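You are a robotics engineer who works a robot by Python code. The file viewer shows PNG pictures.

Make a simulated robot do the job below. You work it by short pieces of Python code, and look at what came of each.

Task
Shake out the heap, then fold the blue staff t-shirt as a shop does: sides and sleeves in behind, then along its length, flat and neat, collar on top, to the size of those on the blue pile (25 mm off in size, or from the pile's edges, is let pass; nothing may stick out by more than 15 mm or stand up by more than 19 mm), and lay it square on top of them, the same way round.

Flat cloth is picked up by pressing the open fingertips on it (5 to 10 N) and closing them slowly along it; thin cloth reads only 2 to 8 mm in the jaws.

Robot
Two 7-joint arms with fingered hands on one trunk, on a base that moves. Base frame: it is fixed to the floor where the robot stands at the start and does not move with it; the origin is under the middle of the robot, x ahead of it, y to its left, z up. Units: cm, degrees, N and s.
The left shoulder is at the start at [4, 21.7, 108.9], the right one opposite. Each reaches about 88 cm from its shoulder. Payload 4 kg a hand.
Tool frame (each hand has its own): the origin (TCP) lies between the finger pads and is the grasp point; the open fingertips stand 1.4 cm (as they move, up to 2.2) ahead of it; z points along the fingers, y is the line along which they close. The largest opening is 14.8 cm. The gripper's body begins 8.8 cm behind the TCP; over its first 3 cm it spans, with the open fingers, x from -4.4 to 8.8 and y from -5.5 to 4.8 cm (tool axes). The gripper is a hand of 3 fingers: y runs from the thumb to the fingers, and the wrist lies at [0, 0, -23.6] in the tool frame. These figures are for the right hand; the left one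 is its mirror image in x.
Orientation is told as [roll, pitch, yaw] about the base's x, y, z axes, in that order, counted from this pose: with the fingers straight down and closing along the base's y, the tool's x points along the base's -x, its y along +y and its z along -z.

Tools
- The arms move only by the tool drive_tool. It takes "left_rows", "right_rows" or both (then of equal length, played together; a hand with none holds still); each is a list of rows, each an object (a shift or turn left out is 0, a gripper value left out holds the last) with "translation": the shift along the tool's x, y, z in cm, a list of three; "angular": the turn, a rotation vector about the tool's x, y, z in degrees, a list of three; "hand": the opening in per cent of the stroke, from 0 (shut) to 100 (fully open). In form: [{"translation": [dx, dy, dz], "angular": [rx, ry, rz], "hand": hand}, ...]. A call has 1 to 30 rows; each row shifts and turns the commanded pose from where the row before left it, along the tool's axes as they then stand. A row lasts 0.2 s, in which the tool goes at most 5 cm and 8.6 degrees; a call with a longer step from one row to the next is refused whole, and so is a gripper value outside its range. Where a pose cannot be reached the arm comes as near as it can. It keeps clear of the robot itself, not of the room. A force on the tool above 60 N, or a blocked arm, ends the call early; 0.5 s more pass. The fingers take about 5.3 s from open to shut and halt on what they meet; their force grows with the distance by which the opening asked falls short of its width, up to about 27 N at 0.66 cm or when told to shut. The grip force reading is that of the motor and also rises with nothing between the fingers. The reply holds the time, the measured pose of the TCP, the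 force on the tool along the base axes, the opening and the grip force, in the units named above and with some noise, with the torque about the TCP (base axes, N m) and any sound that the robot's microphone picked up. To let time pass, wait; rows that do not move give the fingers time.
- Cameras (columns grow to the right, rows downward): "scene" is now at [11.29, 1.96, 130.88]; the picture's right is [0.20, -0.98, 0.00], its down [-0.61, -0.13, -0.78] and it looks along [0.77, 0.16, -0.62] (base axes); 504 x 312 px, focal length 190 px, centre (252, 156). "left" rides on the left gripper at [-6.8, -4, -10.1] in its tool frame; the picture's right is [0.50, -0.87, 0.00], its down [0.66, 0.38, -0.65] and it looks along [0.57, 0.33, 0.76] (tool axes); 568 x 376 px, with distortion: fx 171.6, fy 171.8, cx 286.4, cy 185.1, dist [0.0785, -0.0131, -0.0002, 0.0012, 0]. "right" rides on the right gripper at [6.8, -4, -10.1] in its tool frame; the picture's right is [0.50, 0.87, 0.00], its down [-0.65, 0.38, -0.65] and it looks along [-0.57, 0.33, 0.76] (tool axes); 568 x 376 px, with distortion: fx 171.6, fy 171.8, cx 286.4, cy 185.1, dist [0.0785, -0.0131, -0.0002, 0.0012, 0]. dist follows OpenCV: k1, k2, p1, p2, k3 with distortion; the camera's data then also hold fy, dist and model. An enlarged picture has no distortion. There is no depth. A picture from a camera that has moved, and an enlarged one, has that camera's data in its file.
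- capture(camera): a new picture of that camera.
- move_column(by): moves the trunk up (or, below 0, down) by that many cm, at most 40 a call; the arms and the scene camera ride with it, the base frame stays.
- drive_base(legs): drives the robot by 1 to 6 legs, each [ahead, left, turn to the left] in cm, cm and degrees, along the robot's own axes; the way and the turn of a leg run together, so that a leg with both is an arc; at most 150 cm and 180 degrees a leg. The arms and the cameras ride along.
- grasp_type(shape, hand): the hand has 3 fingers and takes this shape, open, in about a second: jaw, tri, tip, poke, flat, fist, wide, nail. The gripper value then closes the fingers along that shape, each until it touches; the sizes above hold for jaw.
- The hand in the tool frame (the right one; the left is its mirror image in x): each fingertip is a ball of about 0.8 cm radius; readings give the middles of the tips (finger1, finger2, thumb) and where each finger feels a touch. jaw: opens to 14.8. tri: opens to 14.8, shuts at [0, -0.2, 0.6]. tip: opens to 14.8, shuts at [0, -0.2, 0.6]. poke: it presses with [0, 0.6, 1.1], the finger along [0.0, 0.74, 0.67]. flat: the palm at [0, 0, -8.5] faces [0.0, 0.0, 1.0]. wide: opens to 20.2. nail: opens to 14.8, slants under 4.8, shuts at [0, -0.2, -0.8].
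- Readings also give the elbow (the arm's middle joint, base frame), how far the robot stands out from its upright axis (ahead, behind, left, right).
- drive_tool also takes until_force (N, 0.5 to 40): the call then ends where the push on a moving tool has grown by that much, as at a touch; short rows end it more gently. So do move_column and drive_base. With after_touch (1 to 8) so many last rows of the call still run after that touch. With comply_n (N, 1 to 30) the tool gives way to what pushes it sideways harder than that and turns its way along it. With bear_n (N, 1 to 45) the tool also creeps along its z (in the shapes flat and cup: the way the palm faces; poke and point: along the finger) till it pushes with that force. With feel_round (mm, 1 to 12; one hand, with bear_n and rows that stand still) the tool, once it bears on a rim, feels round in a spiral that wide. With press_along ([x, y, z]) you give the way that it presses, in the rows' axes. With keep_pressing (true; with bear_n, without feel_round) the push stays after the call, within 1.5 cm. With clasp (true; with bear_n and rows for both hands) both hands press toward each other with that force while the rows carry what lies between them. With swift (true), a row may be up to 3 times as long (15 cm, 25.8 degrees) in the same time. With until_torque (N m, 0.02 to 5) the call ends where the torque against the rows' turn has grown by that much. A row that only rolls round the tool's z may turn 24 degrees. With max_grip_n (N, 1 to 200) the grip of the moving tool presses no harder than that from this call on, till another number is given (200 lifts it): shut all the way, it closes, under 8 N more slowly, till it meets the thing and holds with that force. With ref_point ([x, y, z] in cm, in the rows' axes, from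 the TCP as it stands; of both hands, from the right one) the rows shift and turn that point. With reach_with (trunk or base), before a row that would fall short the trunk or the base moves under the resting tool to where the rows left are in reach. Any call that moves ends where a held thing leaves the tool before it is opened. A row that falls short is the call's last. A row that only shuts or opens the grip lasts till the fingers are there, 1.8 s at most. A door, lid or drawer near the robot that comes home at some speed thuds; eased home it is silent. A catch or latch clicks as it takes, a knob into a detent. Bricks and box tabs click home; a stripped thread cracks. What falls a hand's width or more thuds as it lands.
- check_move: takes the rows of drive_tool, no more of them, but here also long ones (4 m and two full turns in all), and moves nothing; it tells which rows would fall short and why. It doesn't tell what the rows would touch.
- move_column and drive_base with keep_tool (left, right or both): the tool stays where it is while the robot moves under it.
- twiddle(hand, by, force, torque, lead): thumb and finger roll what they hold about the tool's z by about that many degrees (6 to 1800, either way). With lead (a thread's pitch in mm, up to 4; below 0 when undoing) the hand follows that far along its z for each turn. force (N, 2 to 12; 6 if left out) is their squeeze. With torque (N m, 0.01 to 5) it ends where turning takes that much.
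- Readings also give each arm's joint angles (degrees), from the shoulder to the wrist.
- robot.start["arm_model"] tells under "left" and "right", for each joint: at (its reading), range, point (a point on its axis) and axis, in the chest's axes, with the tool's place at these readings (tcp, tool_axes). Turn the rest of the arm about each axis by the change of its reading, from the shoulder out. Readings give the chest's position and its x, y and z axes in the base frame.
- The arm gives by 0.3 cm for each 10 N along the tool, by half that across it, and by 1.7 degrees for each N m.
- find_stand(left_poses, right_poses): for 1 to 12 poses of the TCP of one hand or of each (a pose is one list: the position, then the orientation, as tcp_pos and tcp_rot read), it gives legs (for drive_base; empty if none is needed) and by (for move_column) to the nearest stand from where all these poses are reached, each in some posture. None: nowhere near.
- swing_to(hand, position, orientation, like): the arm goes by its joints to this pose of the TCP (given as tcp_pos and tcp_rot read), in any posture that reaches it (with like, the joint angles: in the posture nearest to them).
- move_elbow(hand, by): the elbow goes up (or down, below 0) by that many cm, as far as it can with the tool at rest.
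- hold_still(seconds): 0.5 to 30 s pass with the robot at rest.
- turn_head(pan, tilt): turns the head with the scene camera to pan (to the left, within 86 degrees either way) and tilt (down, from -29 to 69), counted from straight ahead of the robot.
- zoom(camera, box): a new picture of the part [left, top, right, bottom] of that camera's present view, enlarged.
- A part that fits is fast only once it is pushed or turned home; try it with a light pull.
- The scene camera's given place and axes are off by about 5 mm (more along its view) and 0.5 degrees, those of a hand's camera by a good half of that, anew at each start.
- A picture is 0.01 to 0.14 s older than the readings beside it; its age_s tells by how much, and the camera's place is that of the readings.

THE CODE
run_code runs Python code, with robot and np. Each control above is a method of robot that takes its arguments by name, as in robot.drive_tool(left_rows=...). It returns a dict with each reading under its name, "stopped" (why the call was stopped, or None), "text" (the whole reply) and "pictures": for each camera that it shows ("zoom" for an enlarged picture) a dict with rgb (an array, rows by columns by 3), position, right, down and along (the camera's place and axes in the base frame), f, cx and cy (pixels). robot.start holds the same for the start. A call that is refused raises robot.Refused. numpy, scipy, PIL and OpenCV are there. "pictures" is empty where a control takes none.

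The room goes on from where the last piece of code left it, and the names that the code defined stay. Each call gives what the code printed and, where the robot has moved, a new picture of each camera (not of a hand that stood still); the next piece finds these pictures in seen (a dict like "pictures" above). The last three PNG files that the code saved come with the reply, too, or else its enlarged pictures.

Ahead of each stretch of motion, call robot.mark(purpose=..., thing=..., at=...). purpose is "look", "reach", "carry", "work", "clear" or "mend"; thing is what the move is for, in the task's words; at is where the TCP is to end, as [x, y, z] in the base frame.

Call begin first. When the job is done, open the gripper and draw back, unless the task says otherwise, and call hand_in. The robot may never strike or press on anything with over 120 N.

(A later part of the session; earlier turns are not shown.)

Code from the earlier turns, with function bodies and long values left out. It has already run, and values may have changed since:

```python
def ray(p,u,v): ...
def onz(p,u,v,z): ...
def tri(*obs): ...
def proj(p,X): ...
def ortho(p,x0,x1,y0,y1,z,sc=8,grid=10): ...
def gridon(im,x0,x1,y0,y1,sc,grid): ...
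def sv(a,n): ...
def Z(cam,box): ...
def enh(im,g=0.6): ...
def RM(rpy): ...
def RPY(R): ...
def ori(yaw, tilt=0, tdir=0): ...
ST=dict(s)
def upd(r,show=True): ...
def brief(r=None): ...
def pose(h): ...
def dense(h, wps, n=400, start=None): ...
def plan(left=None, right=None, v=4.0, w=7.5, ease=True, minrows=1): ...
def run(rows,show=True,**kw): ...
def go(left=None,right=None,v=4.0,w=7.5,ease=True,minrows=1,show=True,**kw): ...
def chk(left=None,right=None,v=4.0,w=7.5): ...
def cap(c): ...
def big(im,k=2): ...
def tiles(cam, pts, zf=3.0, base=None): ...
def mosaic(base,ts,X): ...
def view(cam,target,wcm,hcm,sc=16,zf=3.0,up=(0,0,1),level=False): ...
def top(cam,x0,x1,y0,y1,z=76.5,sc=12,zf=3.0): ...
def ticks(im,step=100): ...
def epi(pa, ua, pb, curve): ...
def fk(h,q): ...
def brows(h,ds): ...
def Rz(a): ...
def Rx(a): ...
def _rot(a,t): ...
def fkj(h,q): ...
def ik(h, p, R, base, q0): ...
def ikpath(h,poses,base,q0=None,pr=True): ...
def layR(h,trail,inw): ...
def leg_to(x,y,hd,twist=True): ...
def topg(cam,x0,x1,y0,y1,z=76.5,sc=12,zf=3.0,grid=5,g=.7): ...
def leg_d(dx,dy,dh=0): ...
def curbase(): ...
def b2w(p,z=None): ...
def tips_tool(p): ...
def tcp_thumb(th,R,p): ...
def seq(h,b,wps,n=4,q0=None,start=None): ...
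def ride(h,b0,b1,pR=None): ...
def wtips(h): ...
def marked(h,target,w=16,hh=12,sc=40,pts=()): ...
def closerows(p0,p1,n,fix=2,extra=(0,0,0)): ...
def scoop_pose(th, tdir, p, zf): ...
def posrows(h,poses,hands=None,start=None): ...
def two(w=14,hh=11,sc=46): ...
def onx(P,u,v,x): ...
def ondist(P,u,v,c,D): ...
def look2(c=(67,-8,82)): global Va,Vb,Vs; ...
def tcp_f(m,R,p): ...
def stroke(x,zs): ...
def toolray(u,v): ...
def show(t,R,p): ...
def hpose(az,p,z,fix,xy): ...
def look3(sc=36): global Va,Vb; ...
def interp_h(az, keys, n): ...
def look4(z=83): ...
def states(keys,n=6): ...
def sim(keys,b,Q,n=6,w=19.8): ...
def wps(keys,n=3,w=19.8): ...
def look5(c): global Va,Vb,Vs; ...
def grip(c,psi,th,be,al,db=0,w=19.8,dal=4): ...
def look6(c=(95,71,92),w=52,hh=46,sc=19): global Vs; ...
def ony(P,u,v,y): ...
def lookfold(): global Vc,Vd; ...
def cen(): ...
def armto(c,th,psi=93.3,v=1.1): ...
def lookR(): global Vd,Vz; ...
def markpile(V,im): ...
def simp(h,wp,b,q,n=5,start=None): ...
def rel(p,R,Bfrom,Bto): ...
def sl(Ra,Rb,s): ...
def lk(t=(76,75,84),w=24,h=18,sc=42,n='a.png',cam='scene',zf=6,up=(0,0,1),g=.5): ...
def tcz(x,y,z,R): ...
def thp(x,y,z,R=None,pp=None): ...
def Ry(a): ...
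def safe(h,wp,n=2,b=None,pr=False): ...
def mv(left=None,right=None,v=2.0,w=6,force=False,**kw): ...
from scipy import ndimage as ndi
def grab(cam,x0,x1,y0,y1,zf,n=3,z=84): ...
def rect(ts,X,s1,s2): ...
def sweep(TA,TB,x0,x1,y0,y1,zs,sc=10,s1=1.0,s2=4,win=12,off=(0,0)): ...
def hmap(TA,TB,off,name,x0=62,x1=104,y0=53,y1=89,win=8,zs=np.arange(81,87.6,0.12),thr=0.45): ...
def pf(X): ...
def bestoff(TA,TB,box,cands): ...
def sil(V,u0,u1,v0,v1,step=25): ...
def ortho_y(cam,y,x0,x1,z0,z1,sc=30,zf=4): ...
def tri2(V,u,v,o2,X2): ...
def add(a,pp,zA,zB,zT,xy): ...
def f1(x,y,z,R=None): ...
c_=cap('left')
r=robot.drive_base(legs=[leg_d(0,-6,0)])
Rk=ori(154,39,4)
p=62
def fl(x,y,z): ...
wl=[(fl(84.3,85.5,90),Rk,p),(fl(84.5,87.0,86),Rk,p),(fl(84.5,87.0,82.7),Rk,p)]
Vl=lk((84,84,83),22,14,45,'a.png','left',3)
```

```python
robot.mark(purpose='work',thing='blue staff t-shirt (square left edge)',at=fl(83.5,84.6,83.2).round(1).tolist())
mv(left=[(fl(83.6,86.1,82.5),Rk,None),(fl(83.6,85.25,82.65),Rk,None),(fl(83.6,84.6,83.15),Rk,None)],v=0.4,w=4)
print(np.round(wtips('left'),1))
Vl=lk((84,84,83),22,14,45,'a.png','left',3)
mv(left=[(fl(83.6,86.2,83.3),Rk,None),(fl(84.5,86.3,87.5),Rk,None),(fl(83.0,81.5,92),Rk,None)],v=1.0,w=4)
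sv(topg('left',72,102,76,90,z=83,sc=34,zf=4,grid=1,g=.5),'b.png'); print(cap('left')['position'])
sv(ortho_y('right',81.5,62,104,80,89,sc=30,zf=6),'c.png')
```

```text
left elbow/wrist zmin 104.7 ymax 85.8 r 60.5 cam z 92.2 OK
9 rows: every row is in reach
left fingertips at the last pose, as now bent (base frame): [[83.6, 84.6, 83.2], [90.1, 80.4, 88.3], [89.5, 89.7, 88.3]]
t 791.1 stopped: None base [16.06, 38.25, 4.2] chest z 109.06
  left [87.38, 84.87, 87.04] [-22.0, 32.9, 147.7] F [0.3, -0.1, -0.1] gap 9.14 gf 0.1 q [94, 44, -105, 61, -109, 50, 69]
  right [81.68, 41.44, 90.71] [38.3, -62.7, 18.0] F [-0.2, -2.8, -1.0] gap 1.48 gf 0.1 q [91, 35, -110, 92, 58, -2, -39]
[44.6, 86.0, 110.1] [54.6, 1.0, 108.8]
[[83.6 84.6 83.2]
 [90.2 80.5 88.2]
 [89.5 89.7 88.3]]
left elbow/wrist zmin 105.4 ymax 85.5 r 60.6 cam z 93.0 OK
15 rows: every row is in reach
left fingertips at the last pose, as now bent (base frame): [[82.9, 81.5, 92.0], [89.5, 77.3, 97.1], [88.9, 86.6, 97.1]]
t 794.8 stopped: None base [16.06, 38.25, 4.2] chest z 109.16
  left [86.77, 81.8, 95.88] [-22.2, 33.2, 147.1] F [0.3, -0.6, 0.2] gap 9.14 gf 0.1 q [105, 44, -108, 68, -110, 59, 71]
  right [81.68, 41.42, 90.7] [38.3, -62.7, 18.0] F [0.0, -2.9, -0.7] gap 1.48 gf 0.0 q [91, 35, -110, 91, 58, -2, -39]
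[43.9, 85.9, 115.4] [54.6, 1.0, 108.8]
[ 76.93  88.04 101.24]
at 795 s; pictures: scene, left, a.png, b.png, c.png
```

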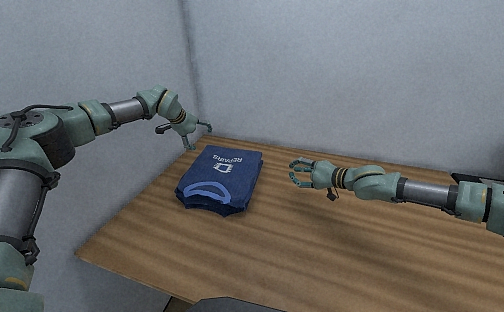

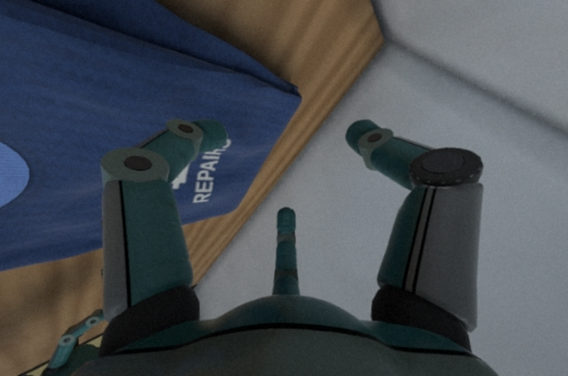

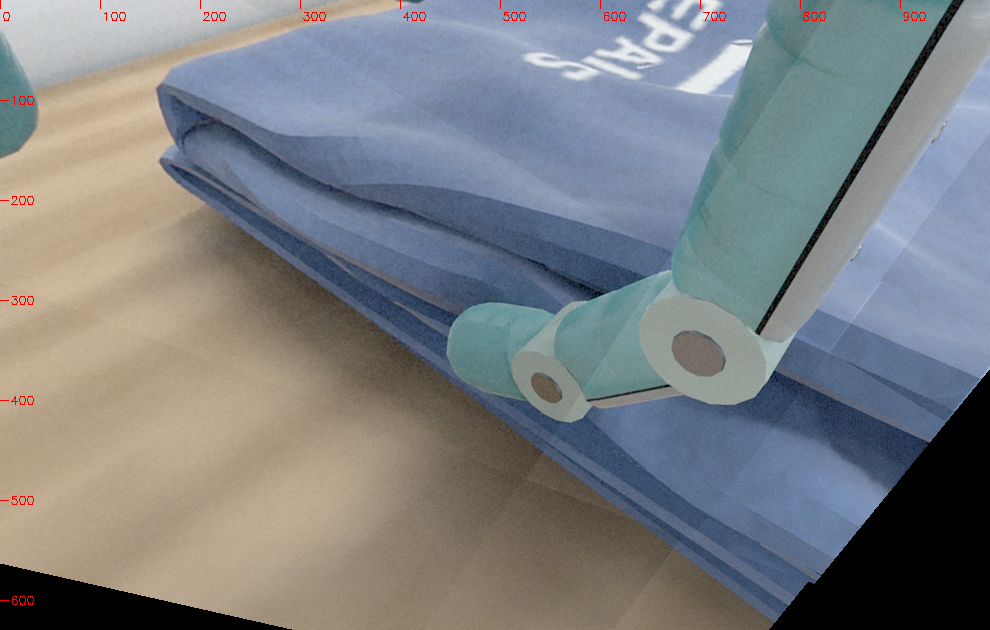

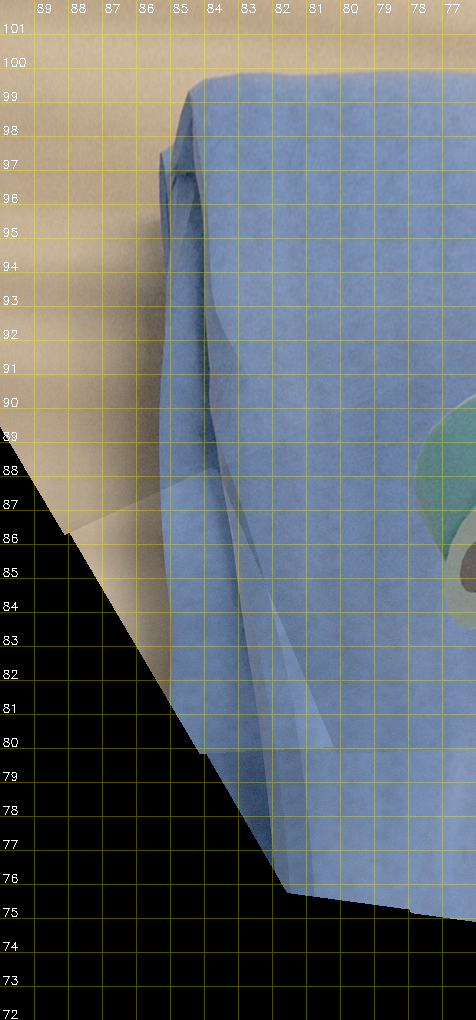

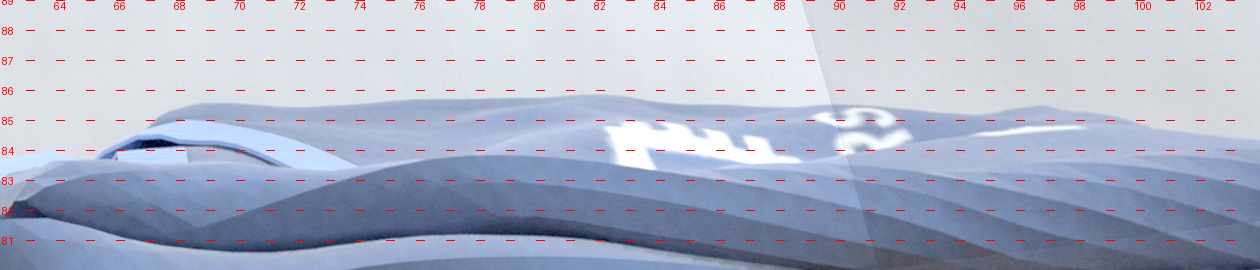

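```python
Rt=ori(154,27,15); p=8
def fl(x,y,z): return np.array([x,y,z])-Rt@tips_tool(p)[1]
print(np.round(fl(82,78.8,84.2)+tips_tool(p)@Rt.T,1))
robot.mark(purpose='work',thing='blue staff t-shirt (draw left side in)',at=fl(82,77.3,84.2).round(1).tolist())
mv(left=[(fl(82.2,79.3,89),Rt,p),(fl(82,78.9,86.6),Rt,p)],v=1.0,w=4,minrows=15)
f0=np.array(ST['left_force'])
r=go(left=[(fl(82,78.9,83.6),Rt,None)],v=0.25,ease=False,until_force=3)
r=robot.drive_tool(left_rows=[{},{},{}]); upd(r,False)
print(np.round(wtips('left'),2),np.array(ST['left_force'])-f0)
Vl=lk((84,83,83),22,14,45,'a.png','left',3)
```

```text
[[84.  77.7 85. ]
 [82.  78.8 84.2]
 [83.8 80.1 85.2]]
left elbow/wrist zmin 108.7 ymax 84.6 r 57.0 cam z 96.8 OK
12 rows: every row is in reach
left fingertips at the last pose, as now bent (base frame): [[78.4, 78.7, 84.8], [86.0, 74.4, 88.0], [85.2, 83.7, 88.8]]
t 798.2 stopped: None base [16.06, 38.25, 4.2] chest z 109.16
  left [82.98, 78.81, 87.76] [-18.3, 20.0, 150.8] F [-0.3, -0.9, 0.4] gap 1.13 gf 0.1 q [102, 40, -114, 71, -114, 68, 76]
  right [81.69, 41.41, 90.7] [38.3, -62.7, 18.0] F [-0.4, -3.1, -0.8] gap 1.48 gf 0.0 q [91, 35, -110, 91, 58, -2, -39]
[45.9, 84.1, 114.3] [54.6, 1.0, 108.8]
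t 801.4 stopped: None base [16.06, 38.25, 4.2] chest z 109.16
  left [83.05, 78.93, 84.82] [-18.3, 20.0, 150.8] F [-0.7, -0.4, 2.9] gap 1.13 gf 0.0 q [99, 40, -114, 70, -115, 65, 78]
  right [81.66, 41.4, 90.71] [38.3, -62.7, 18.0] F [-0.1, -3.1, -0.8] gap 1.48 gf 0.1 q [91, 35, -110, 91, 58, -2, -39]
[[82.04 78.91 83.71]
 [84.07 77.76 84.52]
 [83.92 80.21 84.7 ]] [-0.5  0.   3.4]
at 802 s; pictures: scene, left, a.png
```

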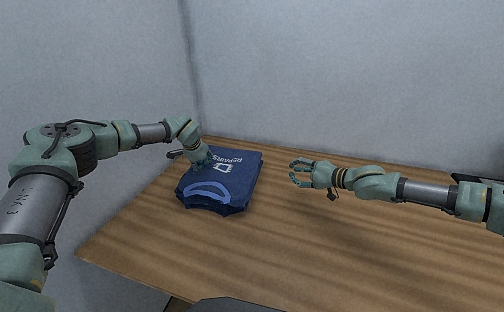

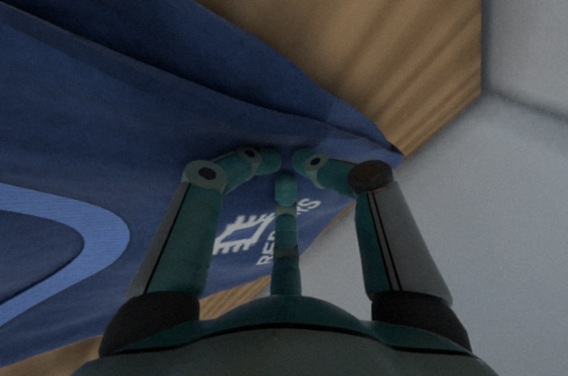

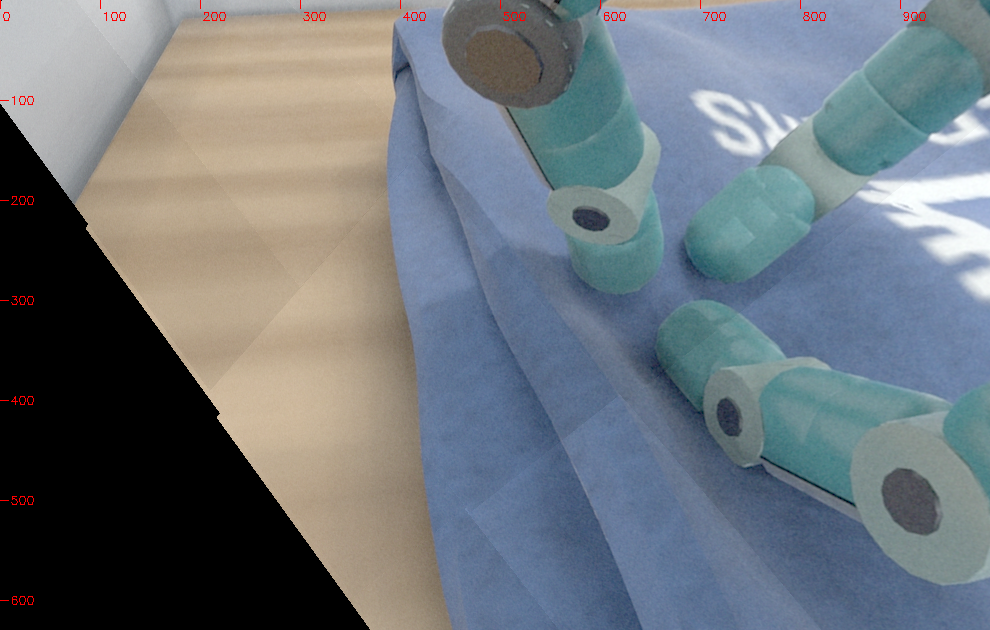

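```python
def edges(V,vs=(150,300,450,600)):
    im=V['rgb'].astype(float); b=ndi.gaussian_filter((im[...,2]-im[...,0])/(im.sum(2)+20)*3,1.2); out=[]
    for v in vs:
        k=np.where((b[v,:-8]>0.2)&(b[v,8:]>0.2))[0]; k=k[k>300]; out.append(np.round(onz(V,k[0],v,82.5)[:2],2).tolist())
    return out
print(edges(Vl))
p0,R0_=pose('left')
mv(left=[(p0+[0.1,-1.4,0.03],None,None)],v=0.25,w=4)
Vl=lk((84,83,83),22,14,45,'a.png','left',3); print(edges(Vl))
Vs=lk((82,71,83.5),44,32,23,'b.png')
```

```text
[[92.26, 85.22], [85.3, 85.01], [81.09, 84.86], [78.26, 84.64]]
left elbow/wrist zmin 105.9 ymax 83.3 r 56.6 cam z 93.9 OK
8 rows: every row is in reach
left fingertips at the last pose, as now bent (base frame): [[82.1, 77.6, 83.6], [84.1, 76.5, 84.4], [83.9, 78.9, 84.6]]
t 804.1 stopped: None base [16.06, 38.25, 4.2] chest z 109.16
  left [83.09, 77.61, 84.81] [-18.4, 19.9, 150.8] F [0.3, 0.9, 2.2] gap 1.1 gf 0.0 q [99, 39, -114, 72, -116, 65, 80]
  right [81.67, 41.41, 90.71] [38.3, -62.7, 18.0] F [-0.2, -3.1, -1.0] gap 1.48 gf 0.1 q [91, 35, -110, 91, 58, -2, -39]
[46.6, 83.5, 112.7] [54.6, 1.0, 108.8]
[[91.79, 85.27], [85.0, 84.96], [80.88, 84.81], [78.12, 84.56]]
at 806 s; pictures: scene, left, a.png, b.png
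```

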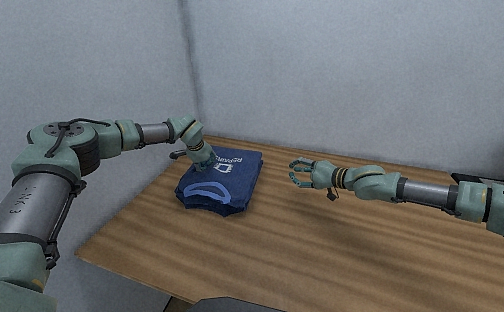

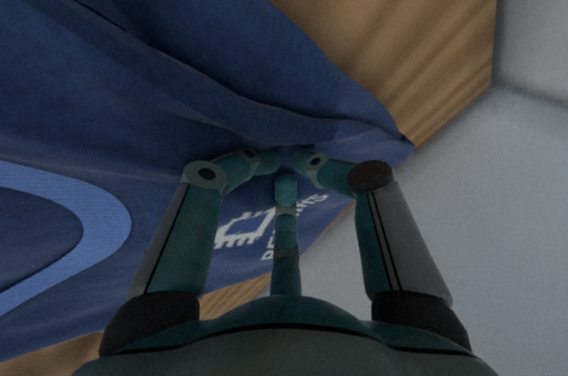

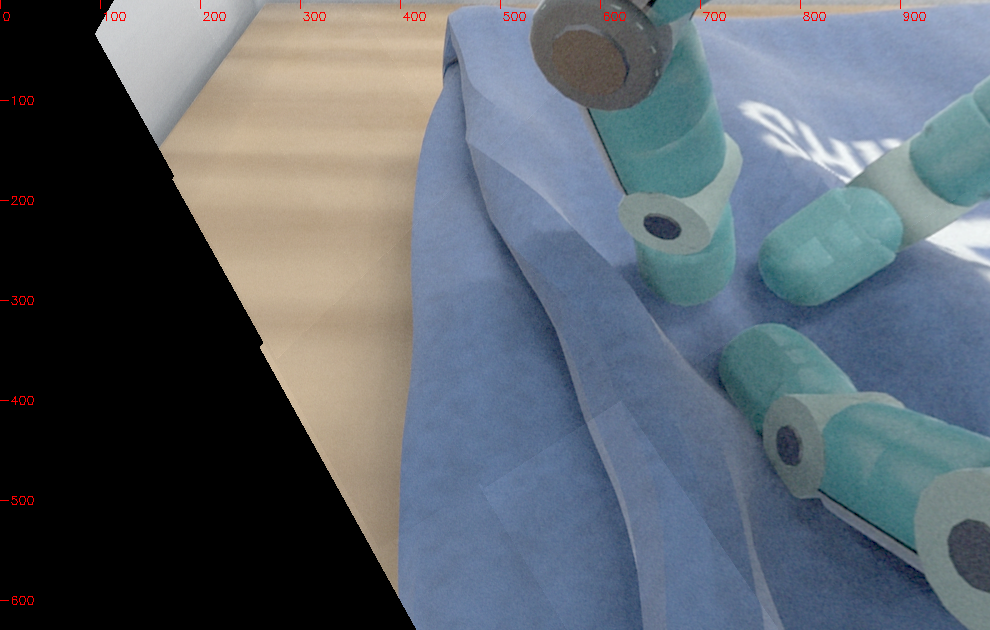

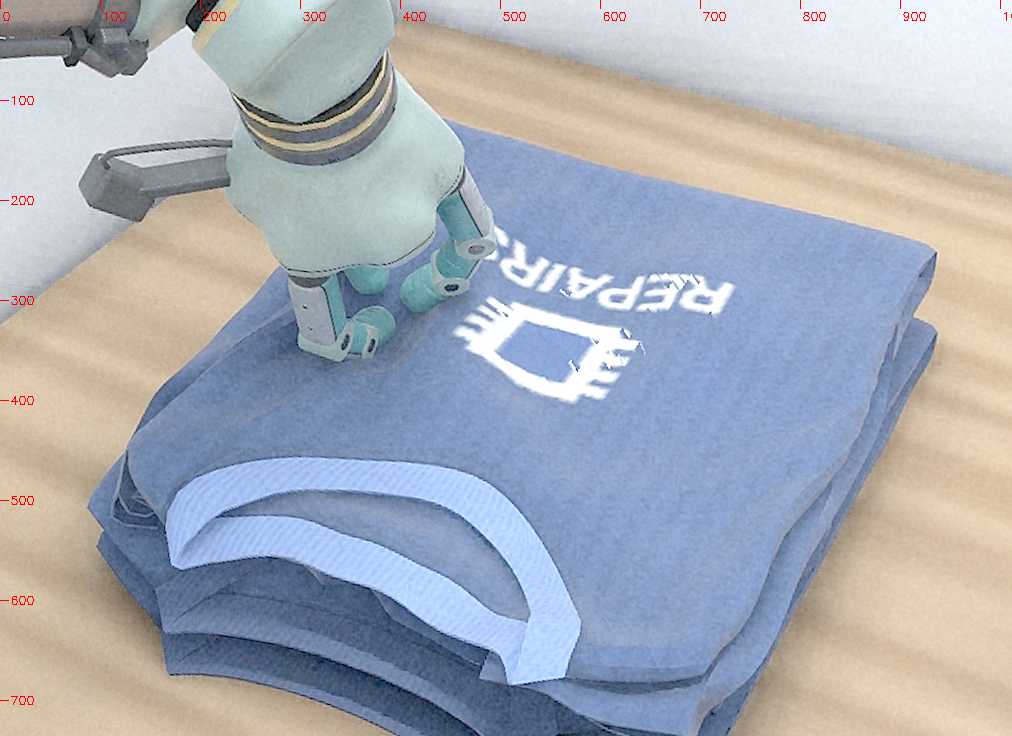

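```python
robot.mark(purpose='work',thing='blue staff t-shirt (draw top layer over left edge)',at=[83,80.2,84.8])
Va=view('scene',(84,58,83.5),14,22,sc=42,zf=6); sv(ticks(enh(Va['rgb'],.5)),'c.png')
p0,R0_=pose('left')
mv(left=[(p0+[-0.2,2.6,0.03],None,None)],v=0.3,w=4)
Vl=lk((84,83,83),22,14,45,'a.png','left',3); print(edges(Vl))
Vs=lk((82,71,83.5),44,32,23,'b.png')
Vb=view('scene',(84,58,83.5),14,22,sc=42,zf=6); sv(ticks(enh(np.hstack([Va['rgb'],Vb['rgb']]),.5)),'c.png')
```

```text
left elbow/wrist zmin 105.8 ymax 84.1 r 57.0 cam z 93.9 OK
11 rows: every row is in reach
left fingertips at the last pose, as now bent (base frame): [[82.0, 80.2, 83.6], [83.9, 79.1, 84.5], [83.7, 81.5, 84.7]]
t 808.2 stopped: None base [16.06, 38.25, 4.2] chest z 109.16
  left [82.95, 80.04, 84.85] [-18.3, 20.0, 150.9] F [0.1, -2.7, 1.8] gap 1.12 gf 0.0 q [98, 41, -113, 70, -114, 64, 76]
  right [81.67, 41.38, 90.71] [38.4, -62.7, 18.0] F [-0.3, -3.0, -0.9] gap 1.48 gf 0.1 q [91, 35, -110, 91, 58, -2, -39]
[45.8, 84.4, 112.4] [54.6, 1.0, 108.8]
[[92.91, 85.2], [85.65, 85.27], [81.24, 85.03], [78.32, 84.93]]
at 808 s; pictures: scene, left, a.png, b.png, c.png
```

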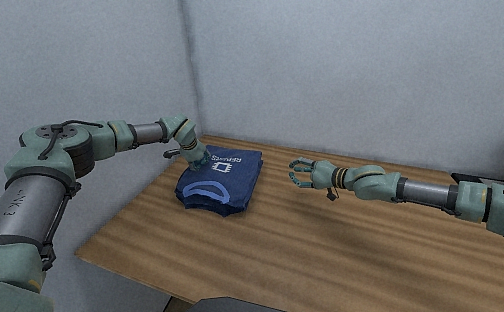

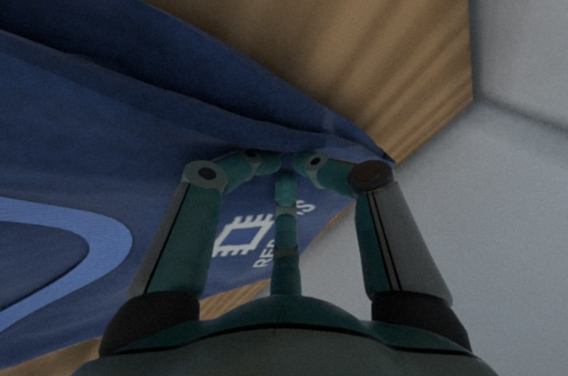

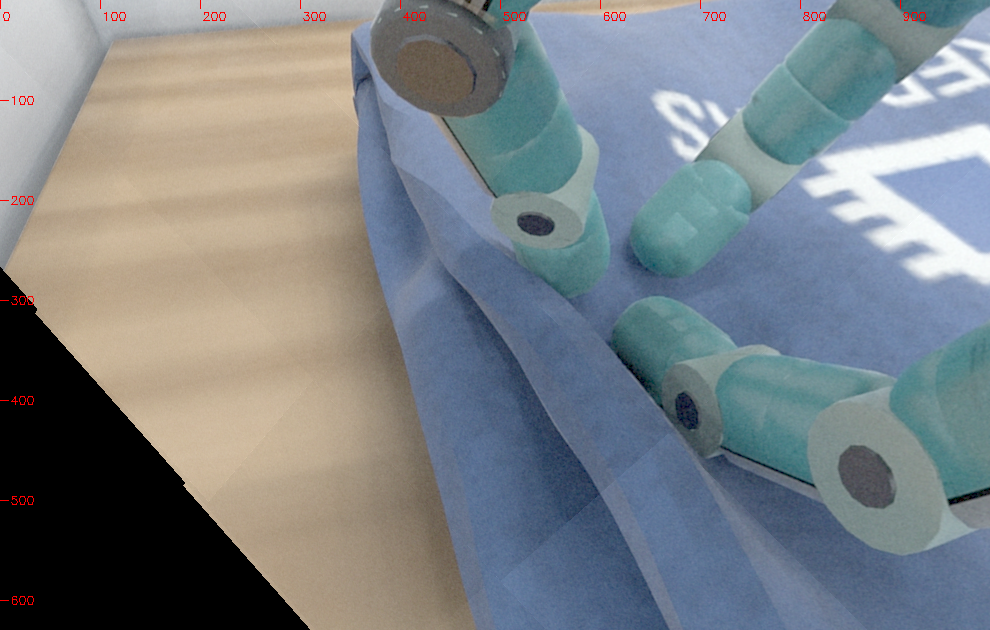

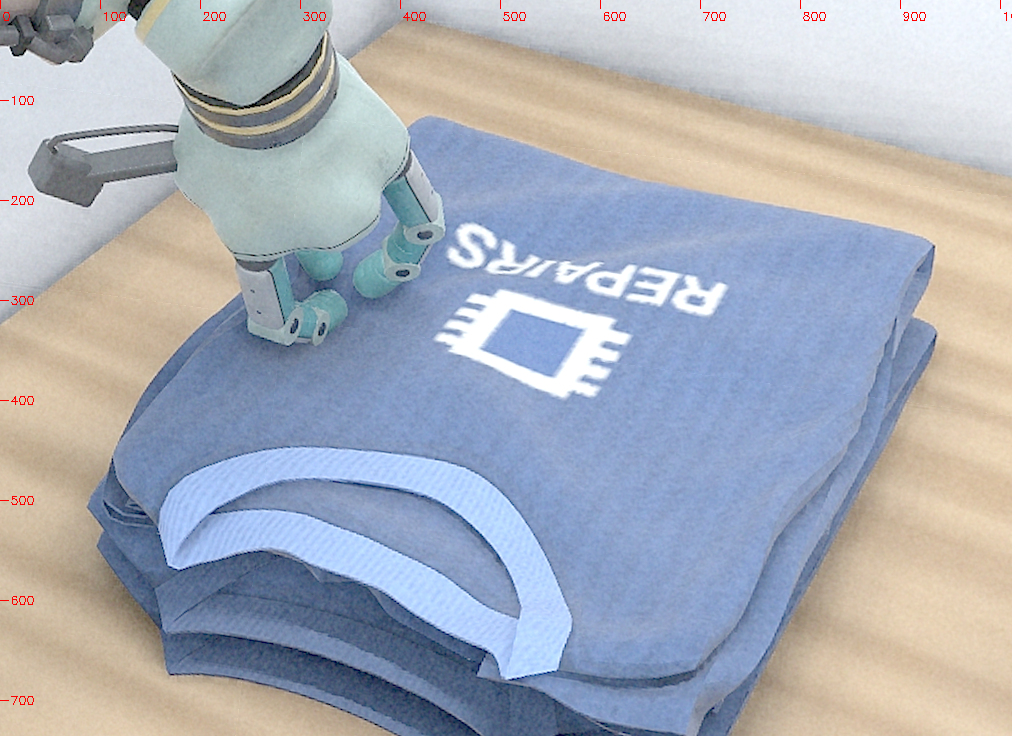

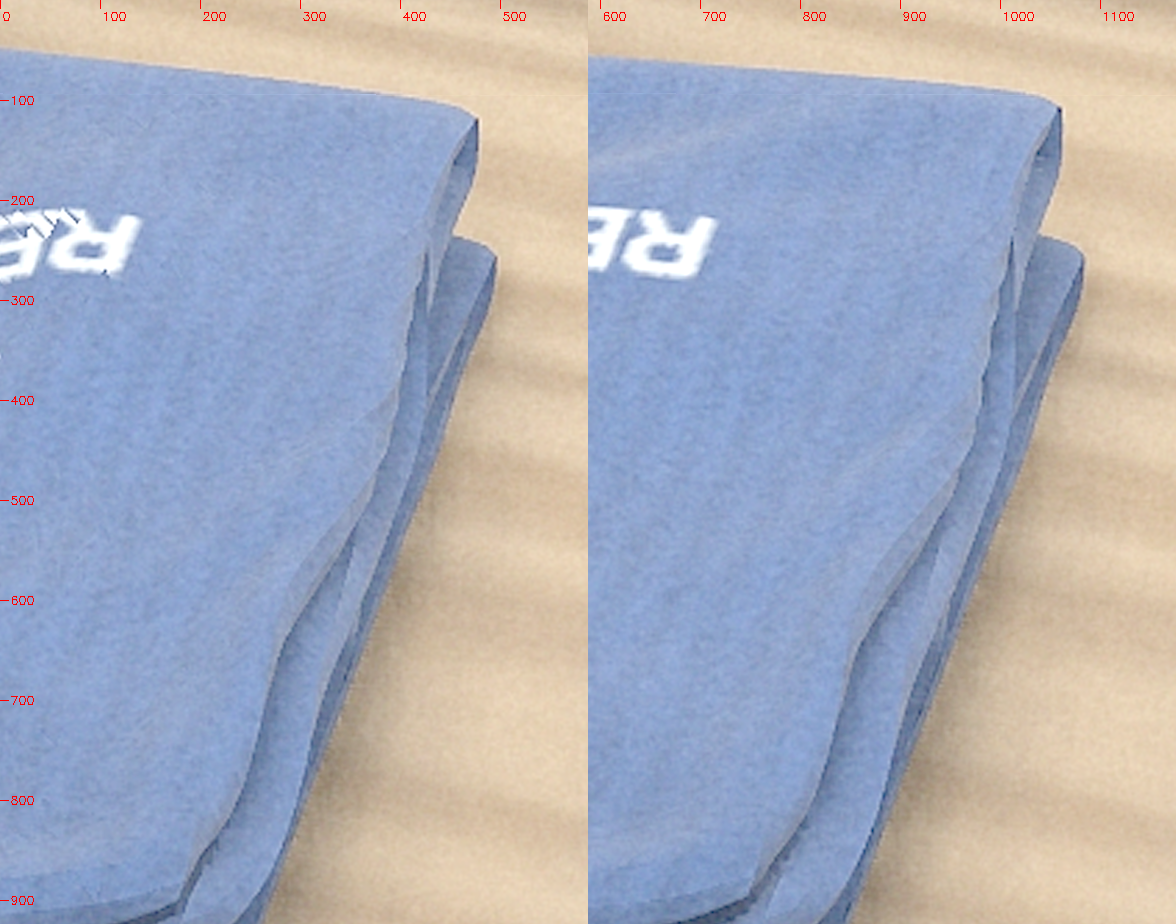

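```python
print(pose('left'));print(pose('right'))
print(wtips('left'))
```

```text
(array([82.95, 80.04, 84.85]), array([[ 0.82, -0.37,  0.44],
       [-0.46, -0.88,  0.12],
       [ 0.34, -0.3 , -0.89]]))
(array([81.67, 41.38, 90.71]), array([[-0.44, -0.77,  0.47],
       [-0.14,  0.57,  0.81],
       [-0.89,  0.28, -0.36]]))
[[82.01 79.99 83.69]
 [83.96 78.88 84.55]
 [83.8  81.33 84.73]]
at 808 s; pictures: none, as the robot has not moved
```

```python
p,Rl=pose('left')
robot.mark(purpose='clear',thing='blue staff t-shirt',at=[86,81,95])
r=mv(left=[(p+[0,-0.15,0.6],None,None),(p+[0.3,0,3],None,None),(np.array([86,81,95.]),None,None)],v=1.5)
sv(topg('left',72,102,76,90,z=83,sc=34,zf=4,grid=1,g=.5),'a.png')
sv(ortho_y('right',81.5,62,104,80,89,sc=30,zf=6),'b.png')
V=lk((83,70,84),44,34,24,'c.png')
```

```text
left elbow/wrist zmin 106.2 ymax 84.0 r 60.4 cam z 94.2 OK
9 rows: every row is in reach
left fingertips at the last pose, as now bent (base frame): [[84.9, 81.1, 93.8], [86.9, 80.0, 94.6], [86.7, 82.4, 94.8]]
t 810.6 stopped: None base [16.06, 38.24, 4.2] chest z 109.16
  left [85.93, 81.01, 94.94] [-18.3, 20.0, 150.8] F [-0.3, -0.8, -0.6] gap 1.15 gf 0.2 q [106, 36, -112, 56, -107, 75, 59]
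  right [81.68, 41.41, 90.71] [38.3, -62.7, 18.0] F [-0.3, -3.1, -1.0] gap 1.48 gf 0.1 q [91, 35, -110, 91, 58, -2, -39]
[47.3, 81.6, 116.7] [54.6, 1.0, 108.8]
at 811 s; pictures: scene, left, a.png, b.png, c.png
```

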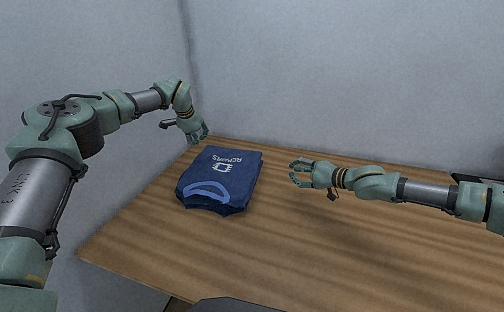

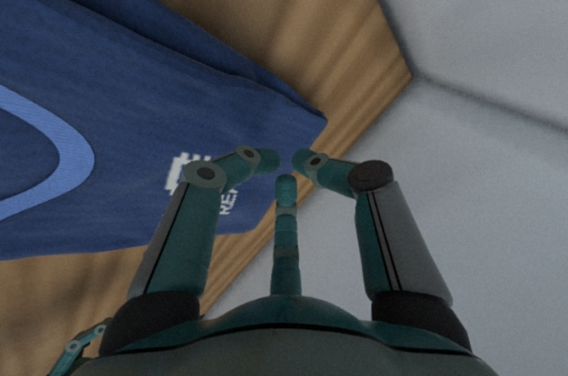

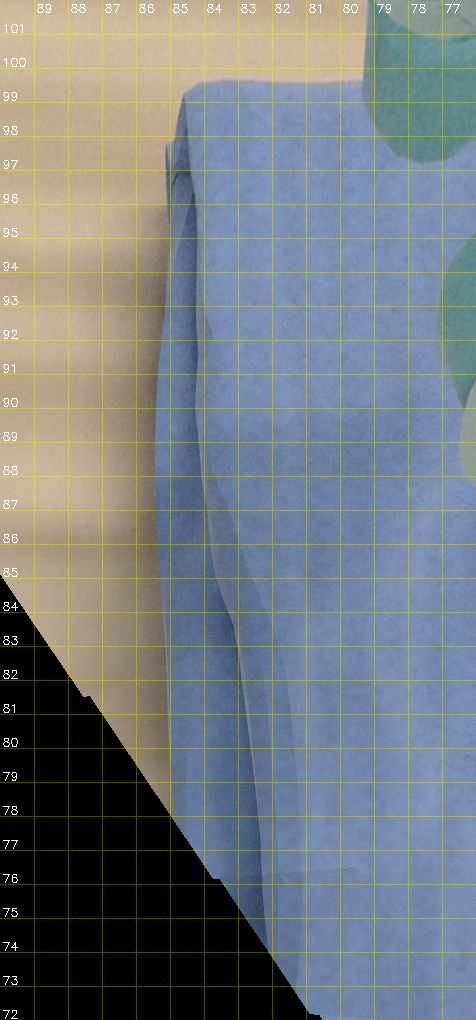

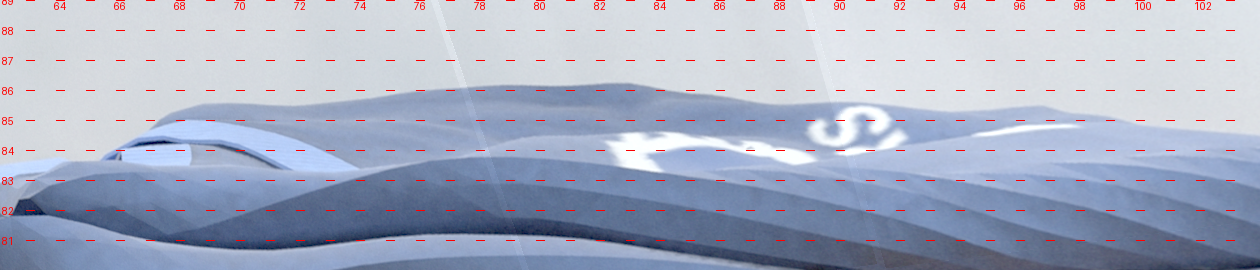

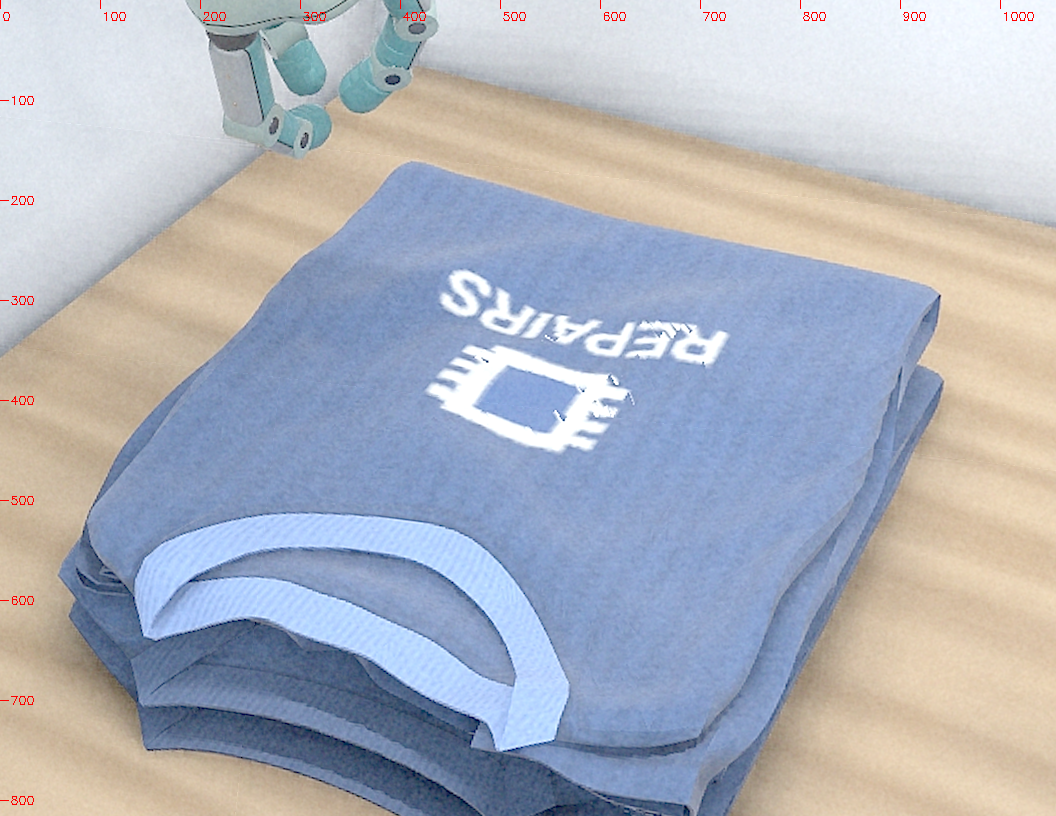

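```python
cr=robot.capture(camera='right')['pictures']['right']; print(cr['position'])
cl=robot.capture(camera='left')['pictures']['left']; print(cl['position'])
sv(ortho_y('right',81.8,72,92,82,88,sc=60,zf=6),'a.png')
sv(topg('left',72,100,74,88,z=85.5,sc=36,zf=4,grid=1,g=.5),'b.png')
V=lk((82,81,85),26,16,44,'c.png',cam='left',zf=4)
```

```text
[76.92 29.96 87.14]
[ 77.4  86.5 102.8]
at 811 s; pictures: a.png, b.png, c.png
```

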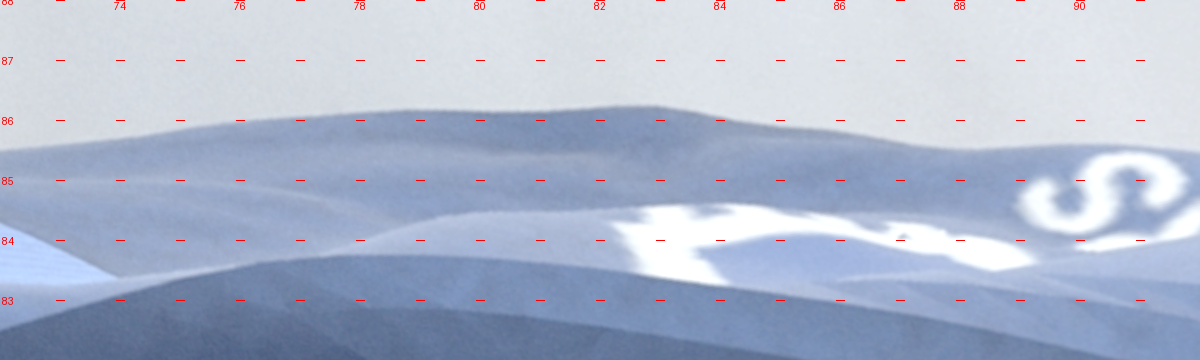

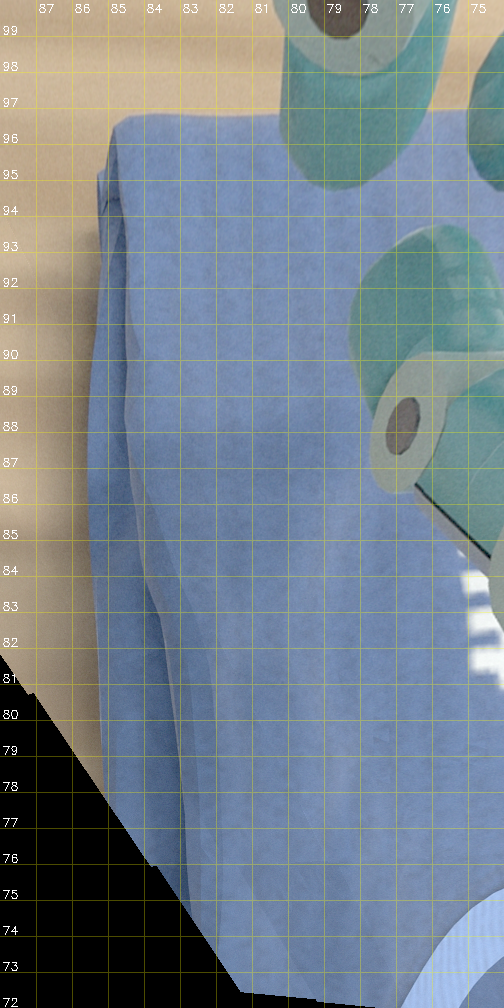

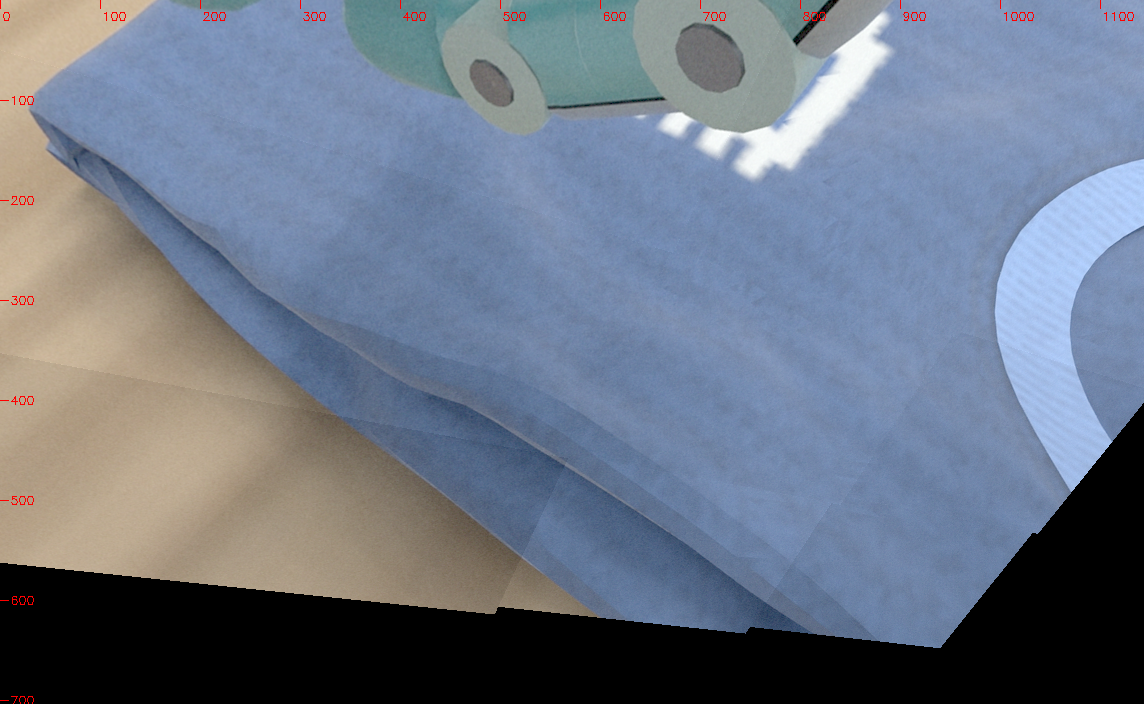

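```python
p,Rl=pose('left')
w=wtips('left'); off=w[np.argmin(w[:,2])]-p; print(off)
T=lambda x,y,z: np.array([x,y,z])-off
robot.mark(purpose='work',thing='blue staff t-shirt',at=T(81,80.5,85.7).round(1).tolist())
r=mv(left=[(T(81.3,82.1,88.3),None,None),(T(81,81.9,86.3),None,None)],v=1.6)
r=go(left=[(T(81,80.6,85.8),None,None)],v=0.3)
sv(ortho_y('right',81.8,68,98,82,89,sc=40,zf=6),'a.png')
robot.mark(purpose='clear',thing='blue staff t-shirt',at=[86,81,95])
r=go(left=[(T(81,80.5,87.5),None,None),(np.array([85,81,95.]),None,None)],v=1.6)
sv(ortho_y('right',81.8,68,98,82,89,sc=40,zf=6),'b.png')
sv(topg('left',72,100,74,88,z=85.5,sc=36,zf=4,grid=1,g=.5),'c.png')
```

```text
[-0.94 -0.04 -1.16]
left elbow/wrist zmin 108.5 ymax 85.5 r 58.6 cam z 96.5 OK
7 rows: every row is in reach
left fingertips at the last pose, as now bent (base frame): [[81.0, 82.0, 86.3], [82.9, 80.9, 87.1], [82.7, 83.3, 87.3]]
t 812.4 stopped: None base [16.06, 38.25, 4.2] chest z 109.05
  left [81.98, 82.0, 87.45] [-18.3, 20.0, 150.8] F [-0.1, -0.6, 0.7] gap 1.15 gf 0.0 q [102, 44, -115, 71, -112, 66, 73]
  right [81.68, 41.43, 90.71] [38.3, -62.7, 18.1] F [0.1, -2.9, -0.8] gap 1.48 gf 0.0 q [91, 35, -110, 92, 58, -2, -39]
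[44.4, 85.6, 114.0] [54.6, 1.0, 108.8]
t 814.3 stopped: None base [16.06, 38.25, 4.2] chest z 109.05
  left [81.93, 80.66, 86.94] [-18.3, 20.0, 150.8] F [0.2, 0.2, 0.5] gap 1.15 gf 0.0 q [102, 43, -115, 73, -114, 66, 76]
  right [81.68, 41.42, 90.71] [38.3, -62.7, 18.0] F [-0.4, -3.1, -0.8] gap 1.48 gf 0.1 q [91, 35, -110, 92, 58, -2, -39]
t 816.4 stopped: None base [16.06, 38.25, 4.2] chest z 109.05
  left [84.95, 80.95, 95.02] [-18.6, 20.2, 150.6] F [0.0, -0.8, 0.2] gap 1.15 gf 0.1 q [108, 38, -113, 60, -108, 74, 63]
  right [81.67, 41.41, 90.7] [38.3, -62.7, 18.0] F [-0.3, -3.1, -0.7] gap 1.48 gf 0.0 q [91, 35, -110, 92, 58, -2, -39]
at 816 s; pictures: scene, left, a.png, b.png, c.png
```

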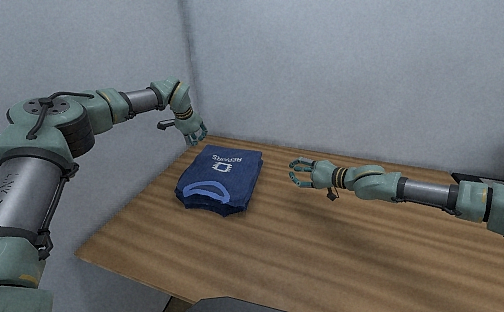

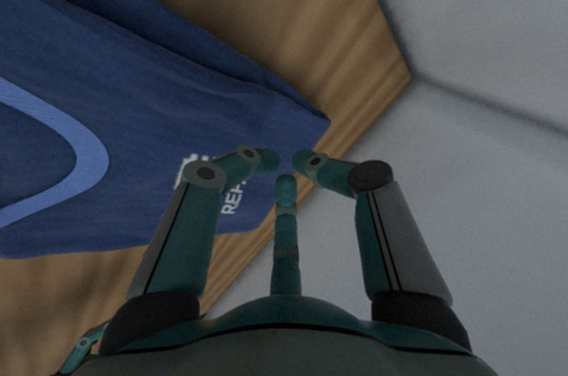

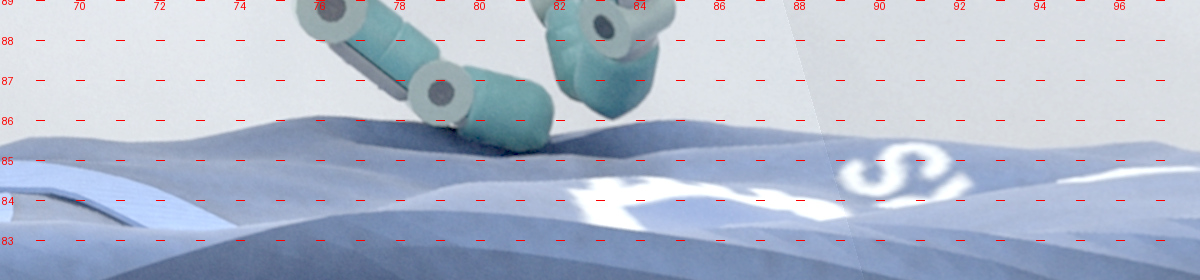

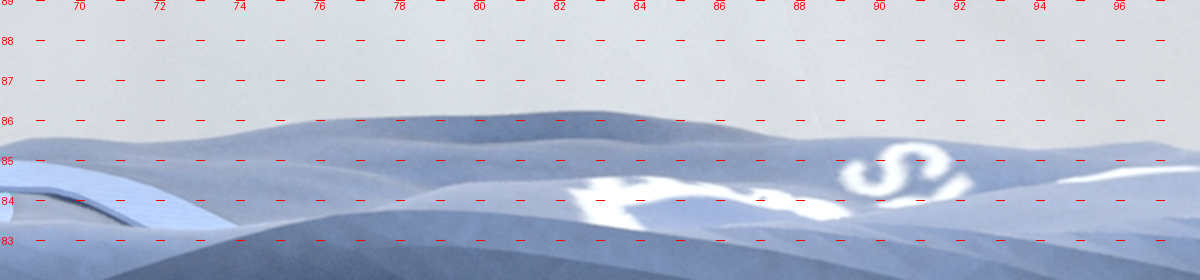

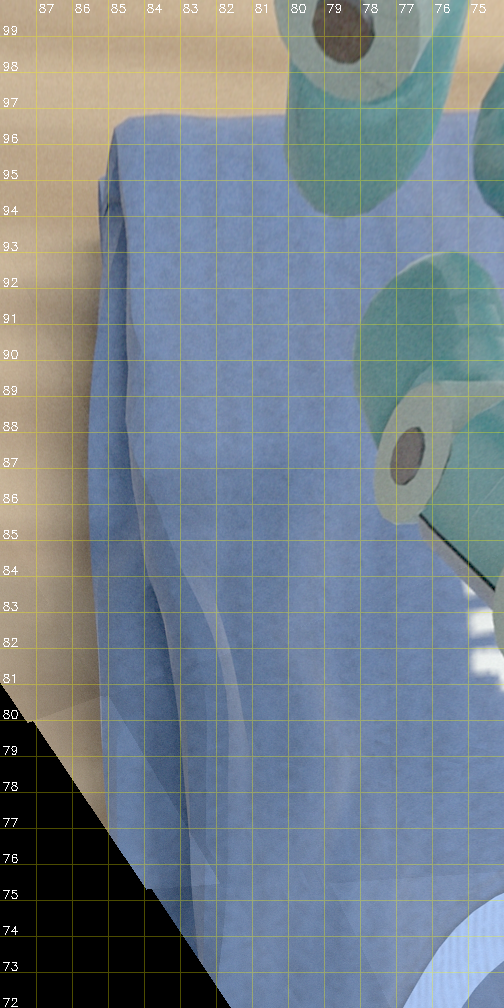

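```python
robot.mark(purpose='work',thing='blue staff t-shirt',at=T(81,84.2,84.9).round(1).tolist())
r=mv(left=[(T(81.3,79.8,88.3),None,None),(T(81,80.2,85.7),None,None)],v=1.6)
r=mv(left=[(T(81,82.4,85.3),None,None),(T(81,84.0,84.9),None,None)],v=0.4)
sv(ortho_y('right',81.8,68,98,82,89,sc=40,zf=6),'a.png')
robot.mark(purpose='clear',thing='blue staff t-shirt',at=[85,81,95])
r=go(left=[(T(81,84.5,87.3),None,None),(np.array([85,81,95.]),None,None)],v=1.6)
sv(ortho_y('right',81.8,68,98,82,89,sc=40,zf=6),'b.png')
sv(topg('left',72,100,74,88,z=85.5,sc=36,zf=4,grid=1,g=.5),'c.png')
```

```text
left elbow/wrist zmin 107.8 ymax 85.1 r 57.6 cam z 95.9 OK
8 rows: every row is in reach
left fingertips at the last pose, as now bent (base frame): [[80.9, 80.3, 85.7], [82.9, 79.2, 86.5], [82.7, 81.6, 86.7]]
t 818.5 stopped: None base [16.06, 38.25, 4.2] chest z 109.05
  left [81.94, 80.27, 86.89] [-18.6, 20.3, 150.6] F [-0.3, -0.5, 0.9] gap 1.15 gf 0.0 q [102, 43, -114, 74, -115, 66, 77]
  right [81.68, 41.43, 90.7] [38.3, -62.7, 18.0] F [-0.2, -3.0, -0.8] gap 1.48 gf 0.1 q [91, 35, -110, 92, 58, -2, -39]
[44.7, 85.4, 113.7] [54.6, 1.0, 108.8]
left elbow/wrist zmin 107.0 ymax 86.0 r 57.2 cam z 95.1 OK
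12 rows: every row is in reach
left fingertips at the last pose, as now bent (base frame): [[80.9, 84.1, 84.9], [82.9, 83.0, 85.7], [82.7, 85.4, 85.9]]
t 821.3 stopped: None base [16.06, 38.25, 4.2] chest z 109.1
  left [81.9, 84.05, 86.03] [-18.5, 20.3, 150.7] F [-0.2, -0.6, 0.4] gap 1.15 gf 0.0 q [101, 45, -115, 69, -111, 63, 71]
  right [81.68, 41.44, 90.7] [38.3, -62.7, 18.1] F [-0.2, -3.0, -0.6] gap 1.48 gf 0.0 q [91, 35, -110, 91, 58, -2, -39]
[44.0, 86.2, 113.1] [54.6, 1.0, 108.8]
t 823.6 stopped: None base [16.06, 38.25, 4.2] chest z 109.1
  left [85.04, 80.94, 95.0] [-18.6, 20.2, 150.7] F [-0.1, -0.4, 0.3] gap 1.15 gf 0.1 q [108, 37, -114, 60, -107, 74, 62]
  right [81.68, 41.41, 90.71] [38.3, -62.7, 18.0] F [-0.5, -3.4, -0.8] gap 1.48 gf 0.0 q [91, 35, -110, 92, 58, -2, -39]
at 824 s; pictures: scene, a.png, b.png, c.png
```

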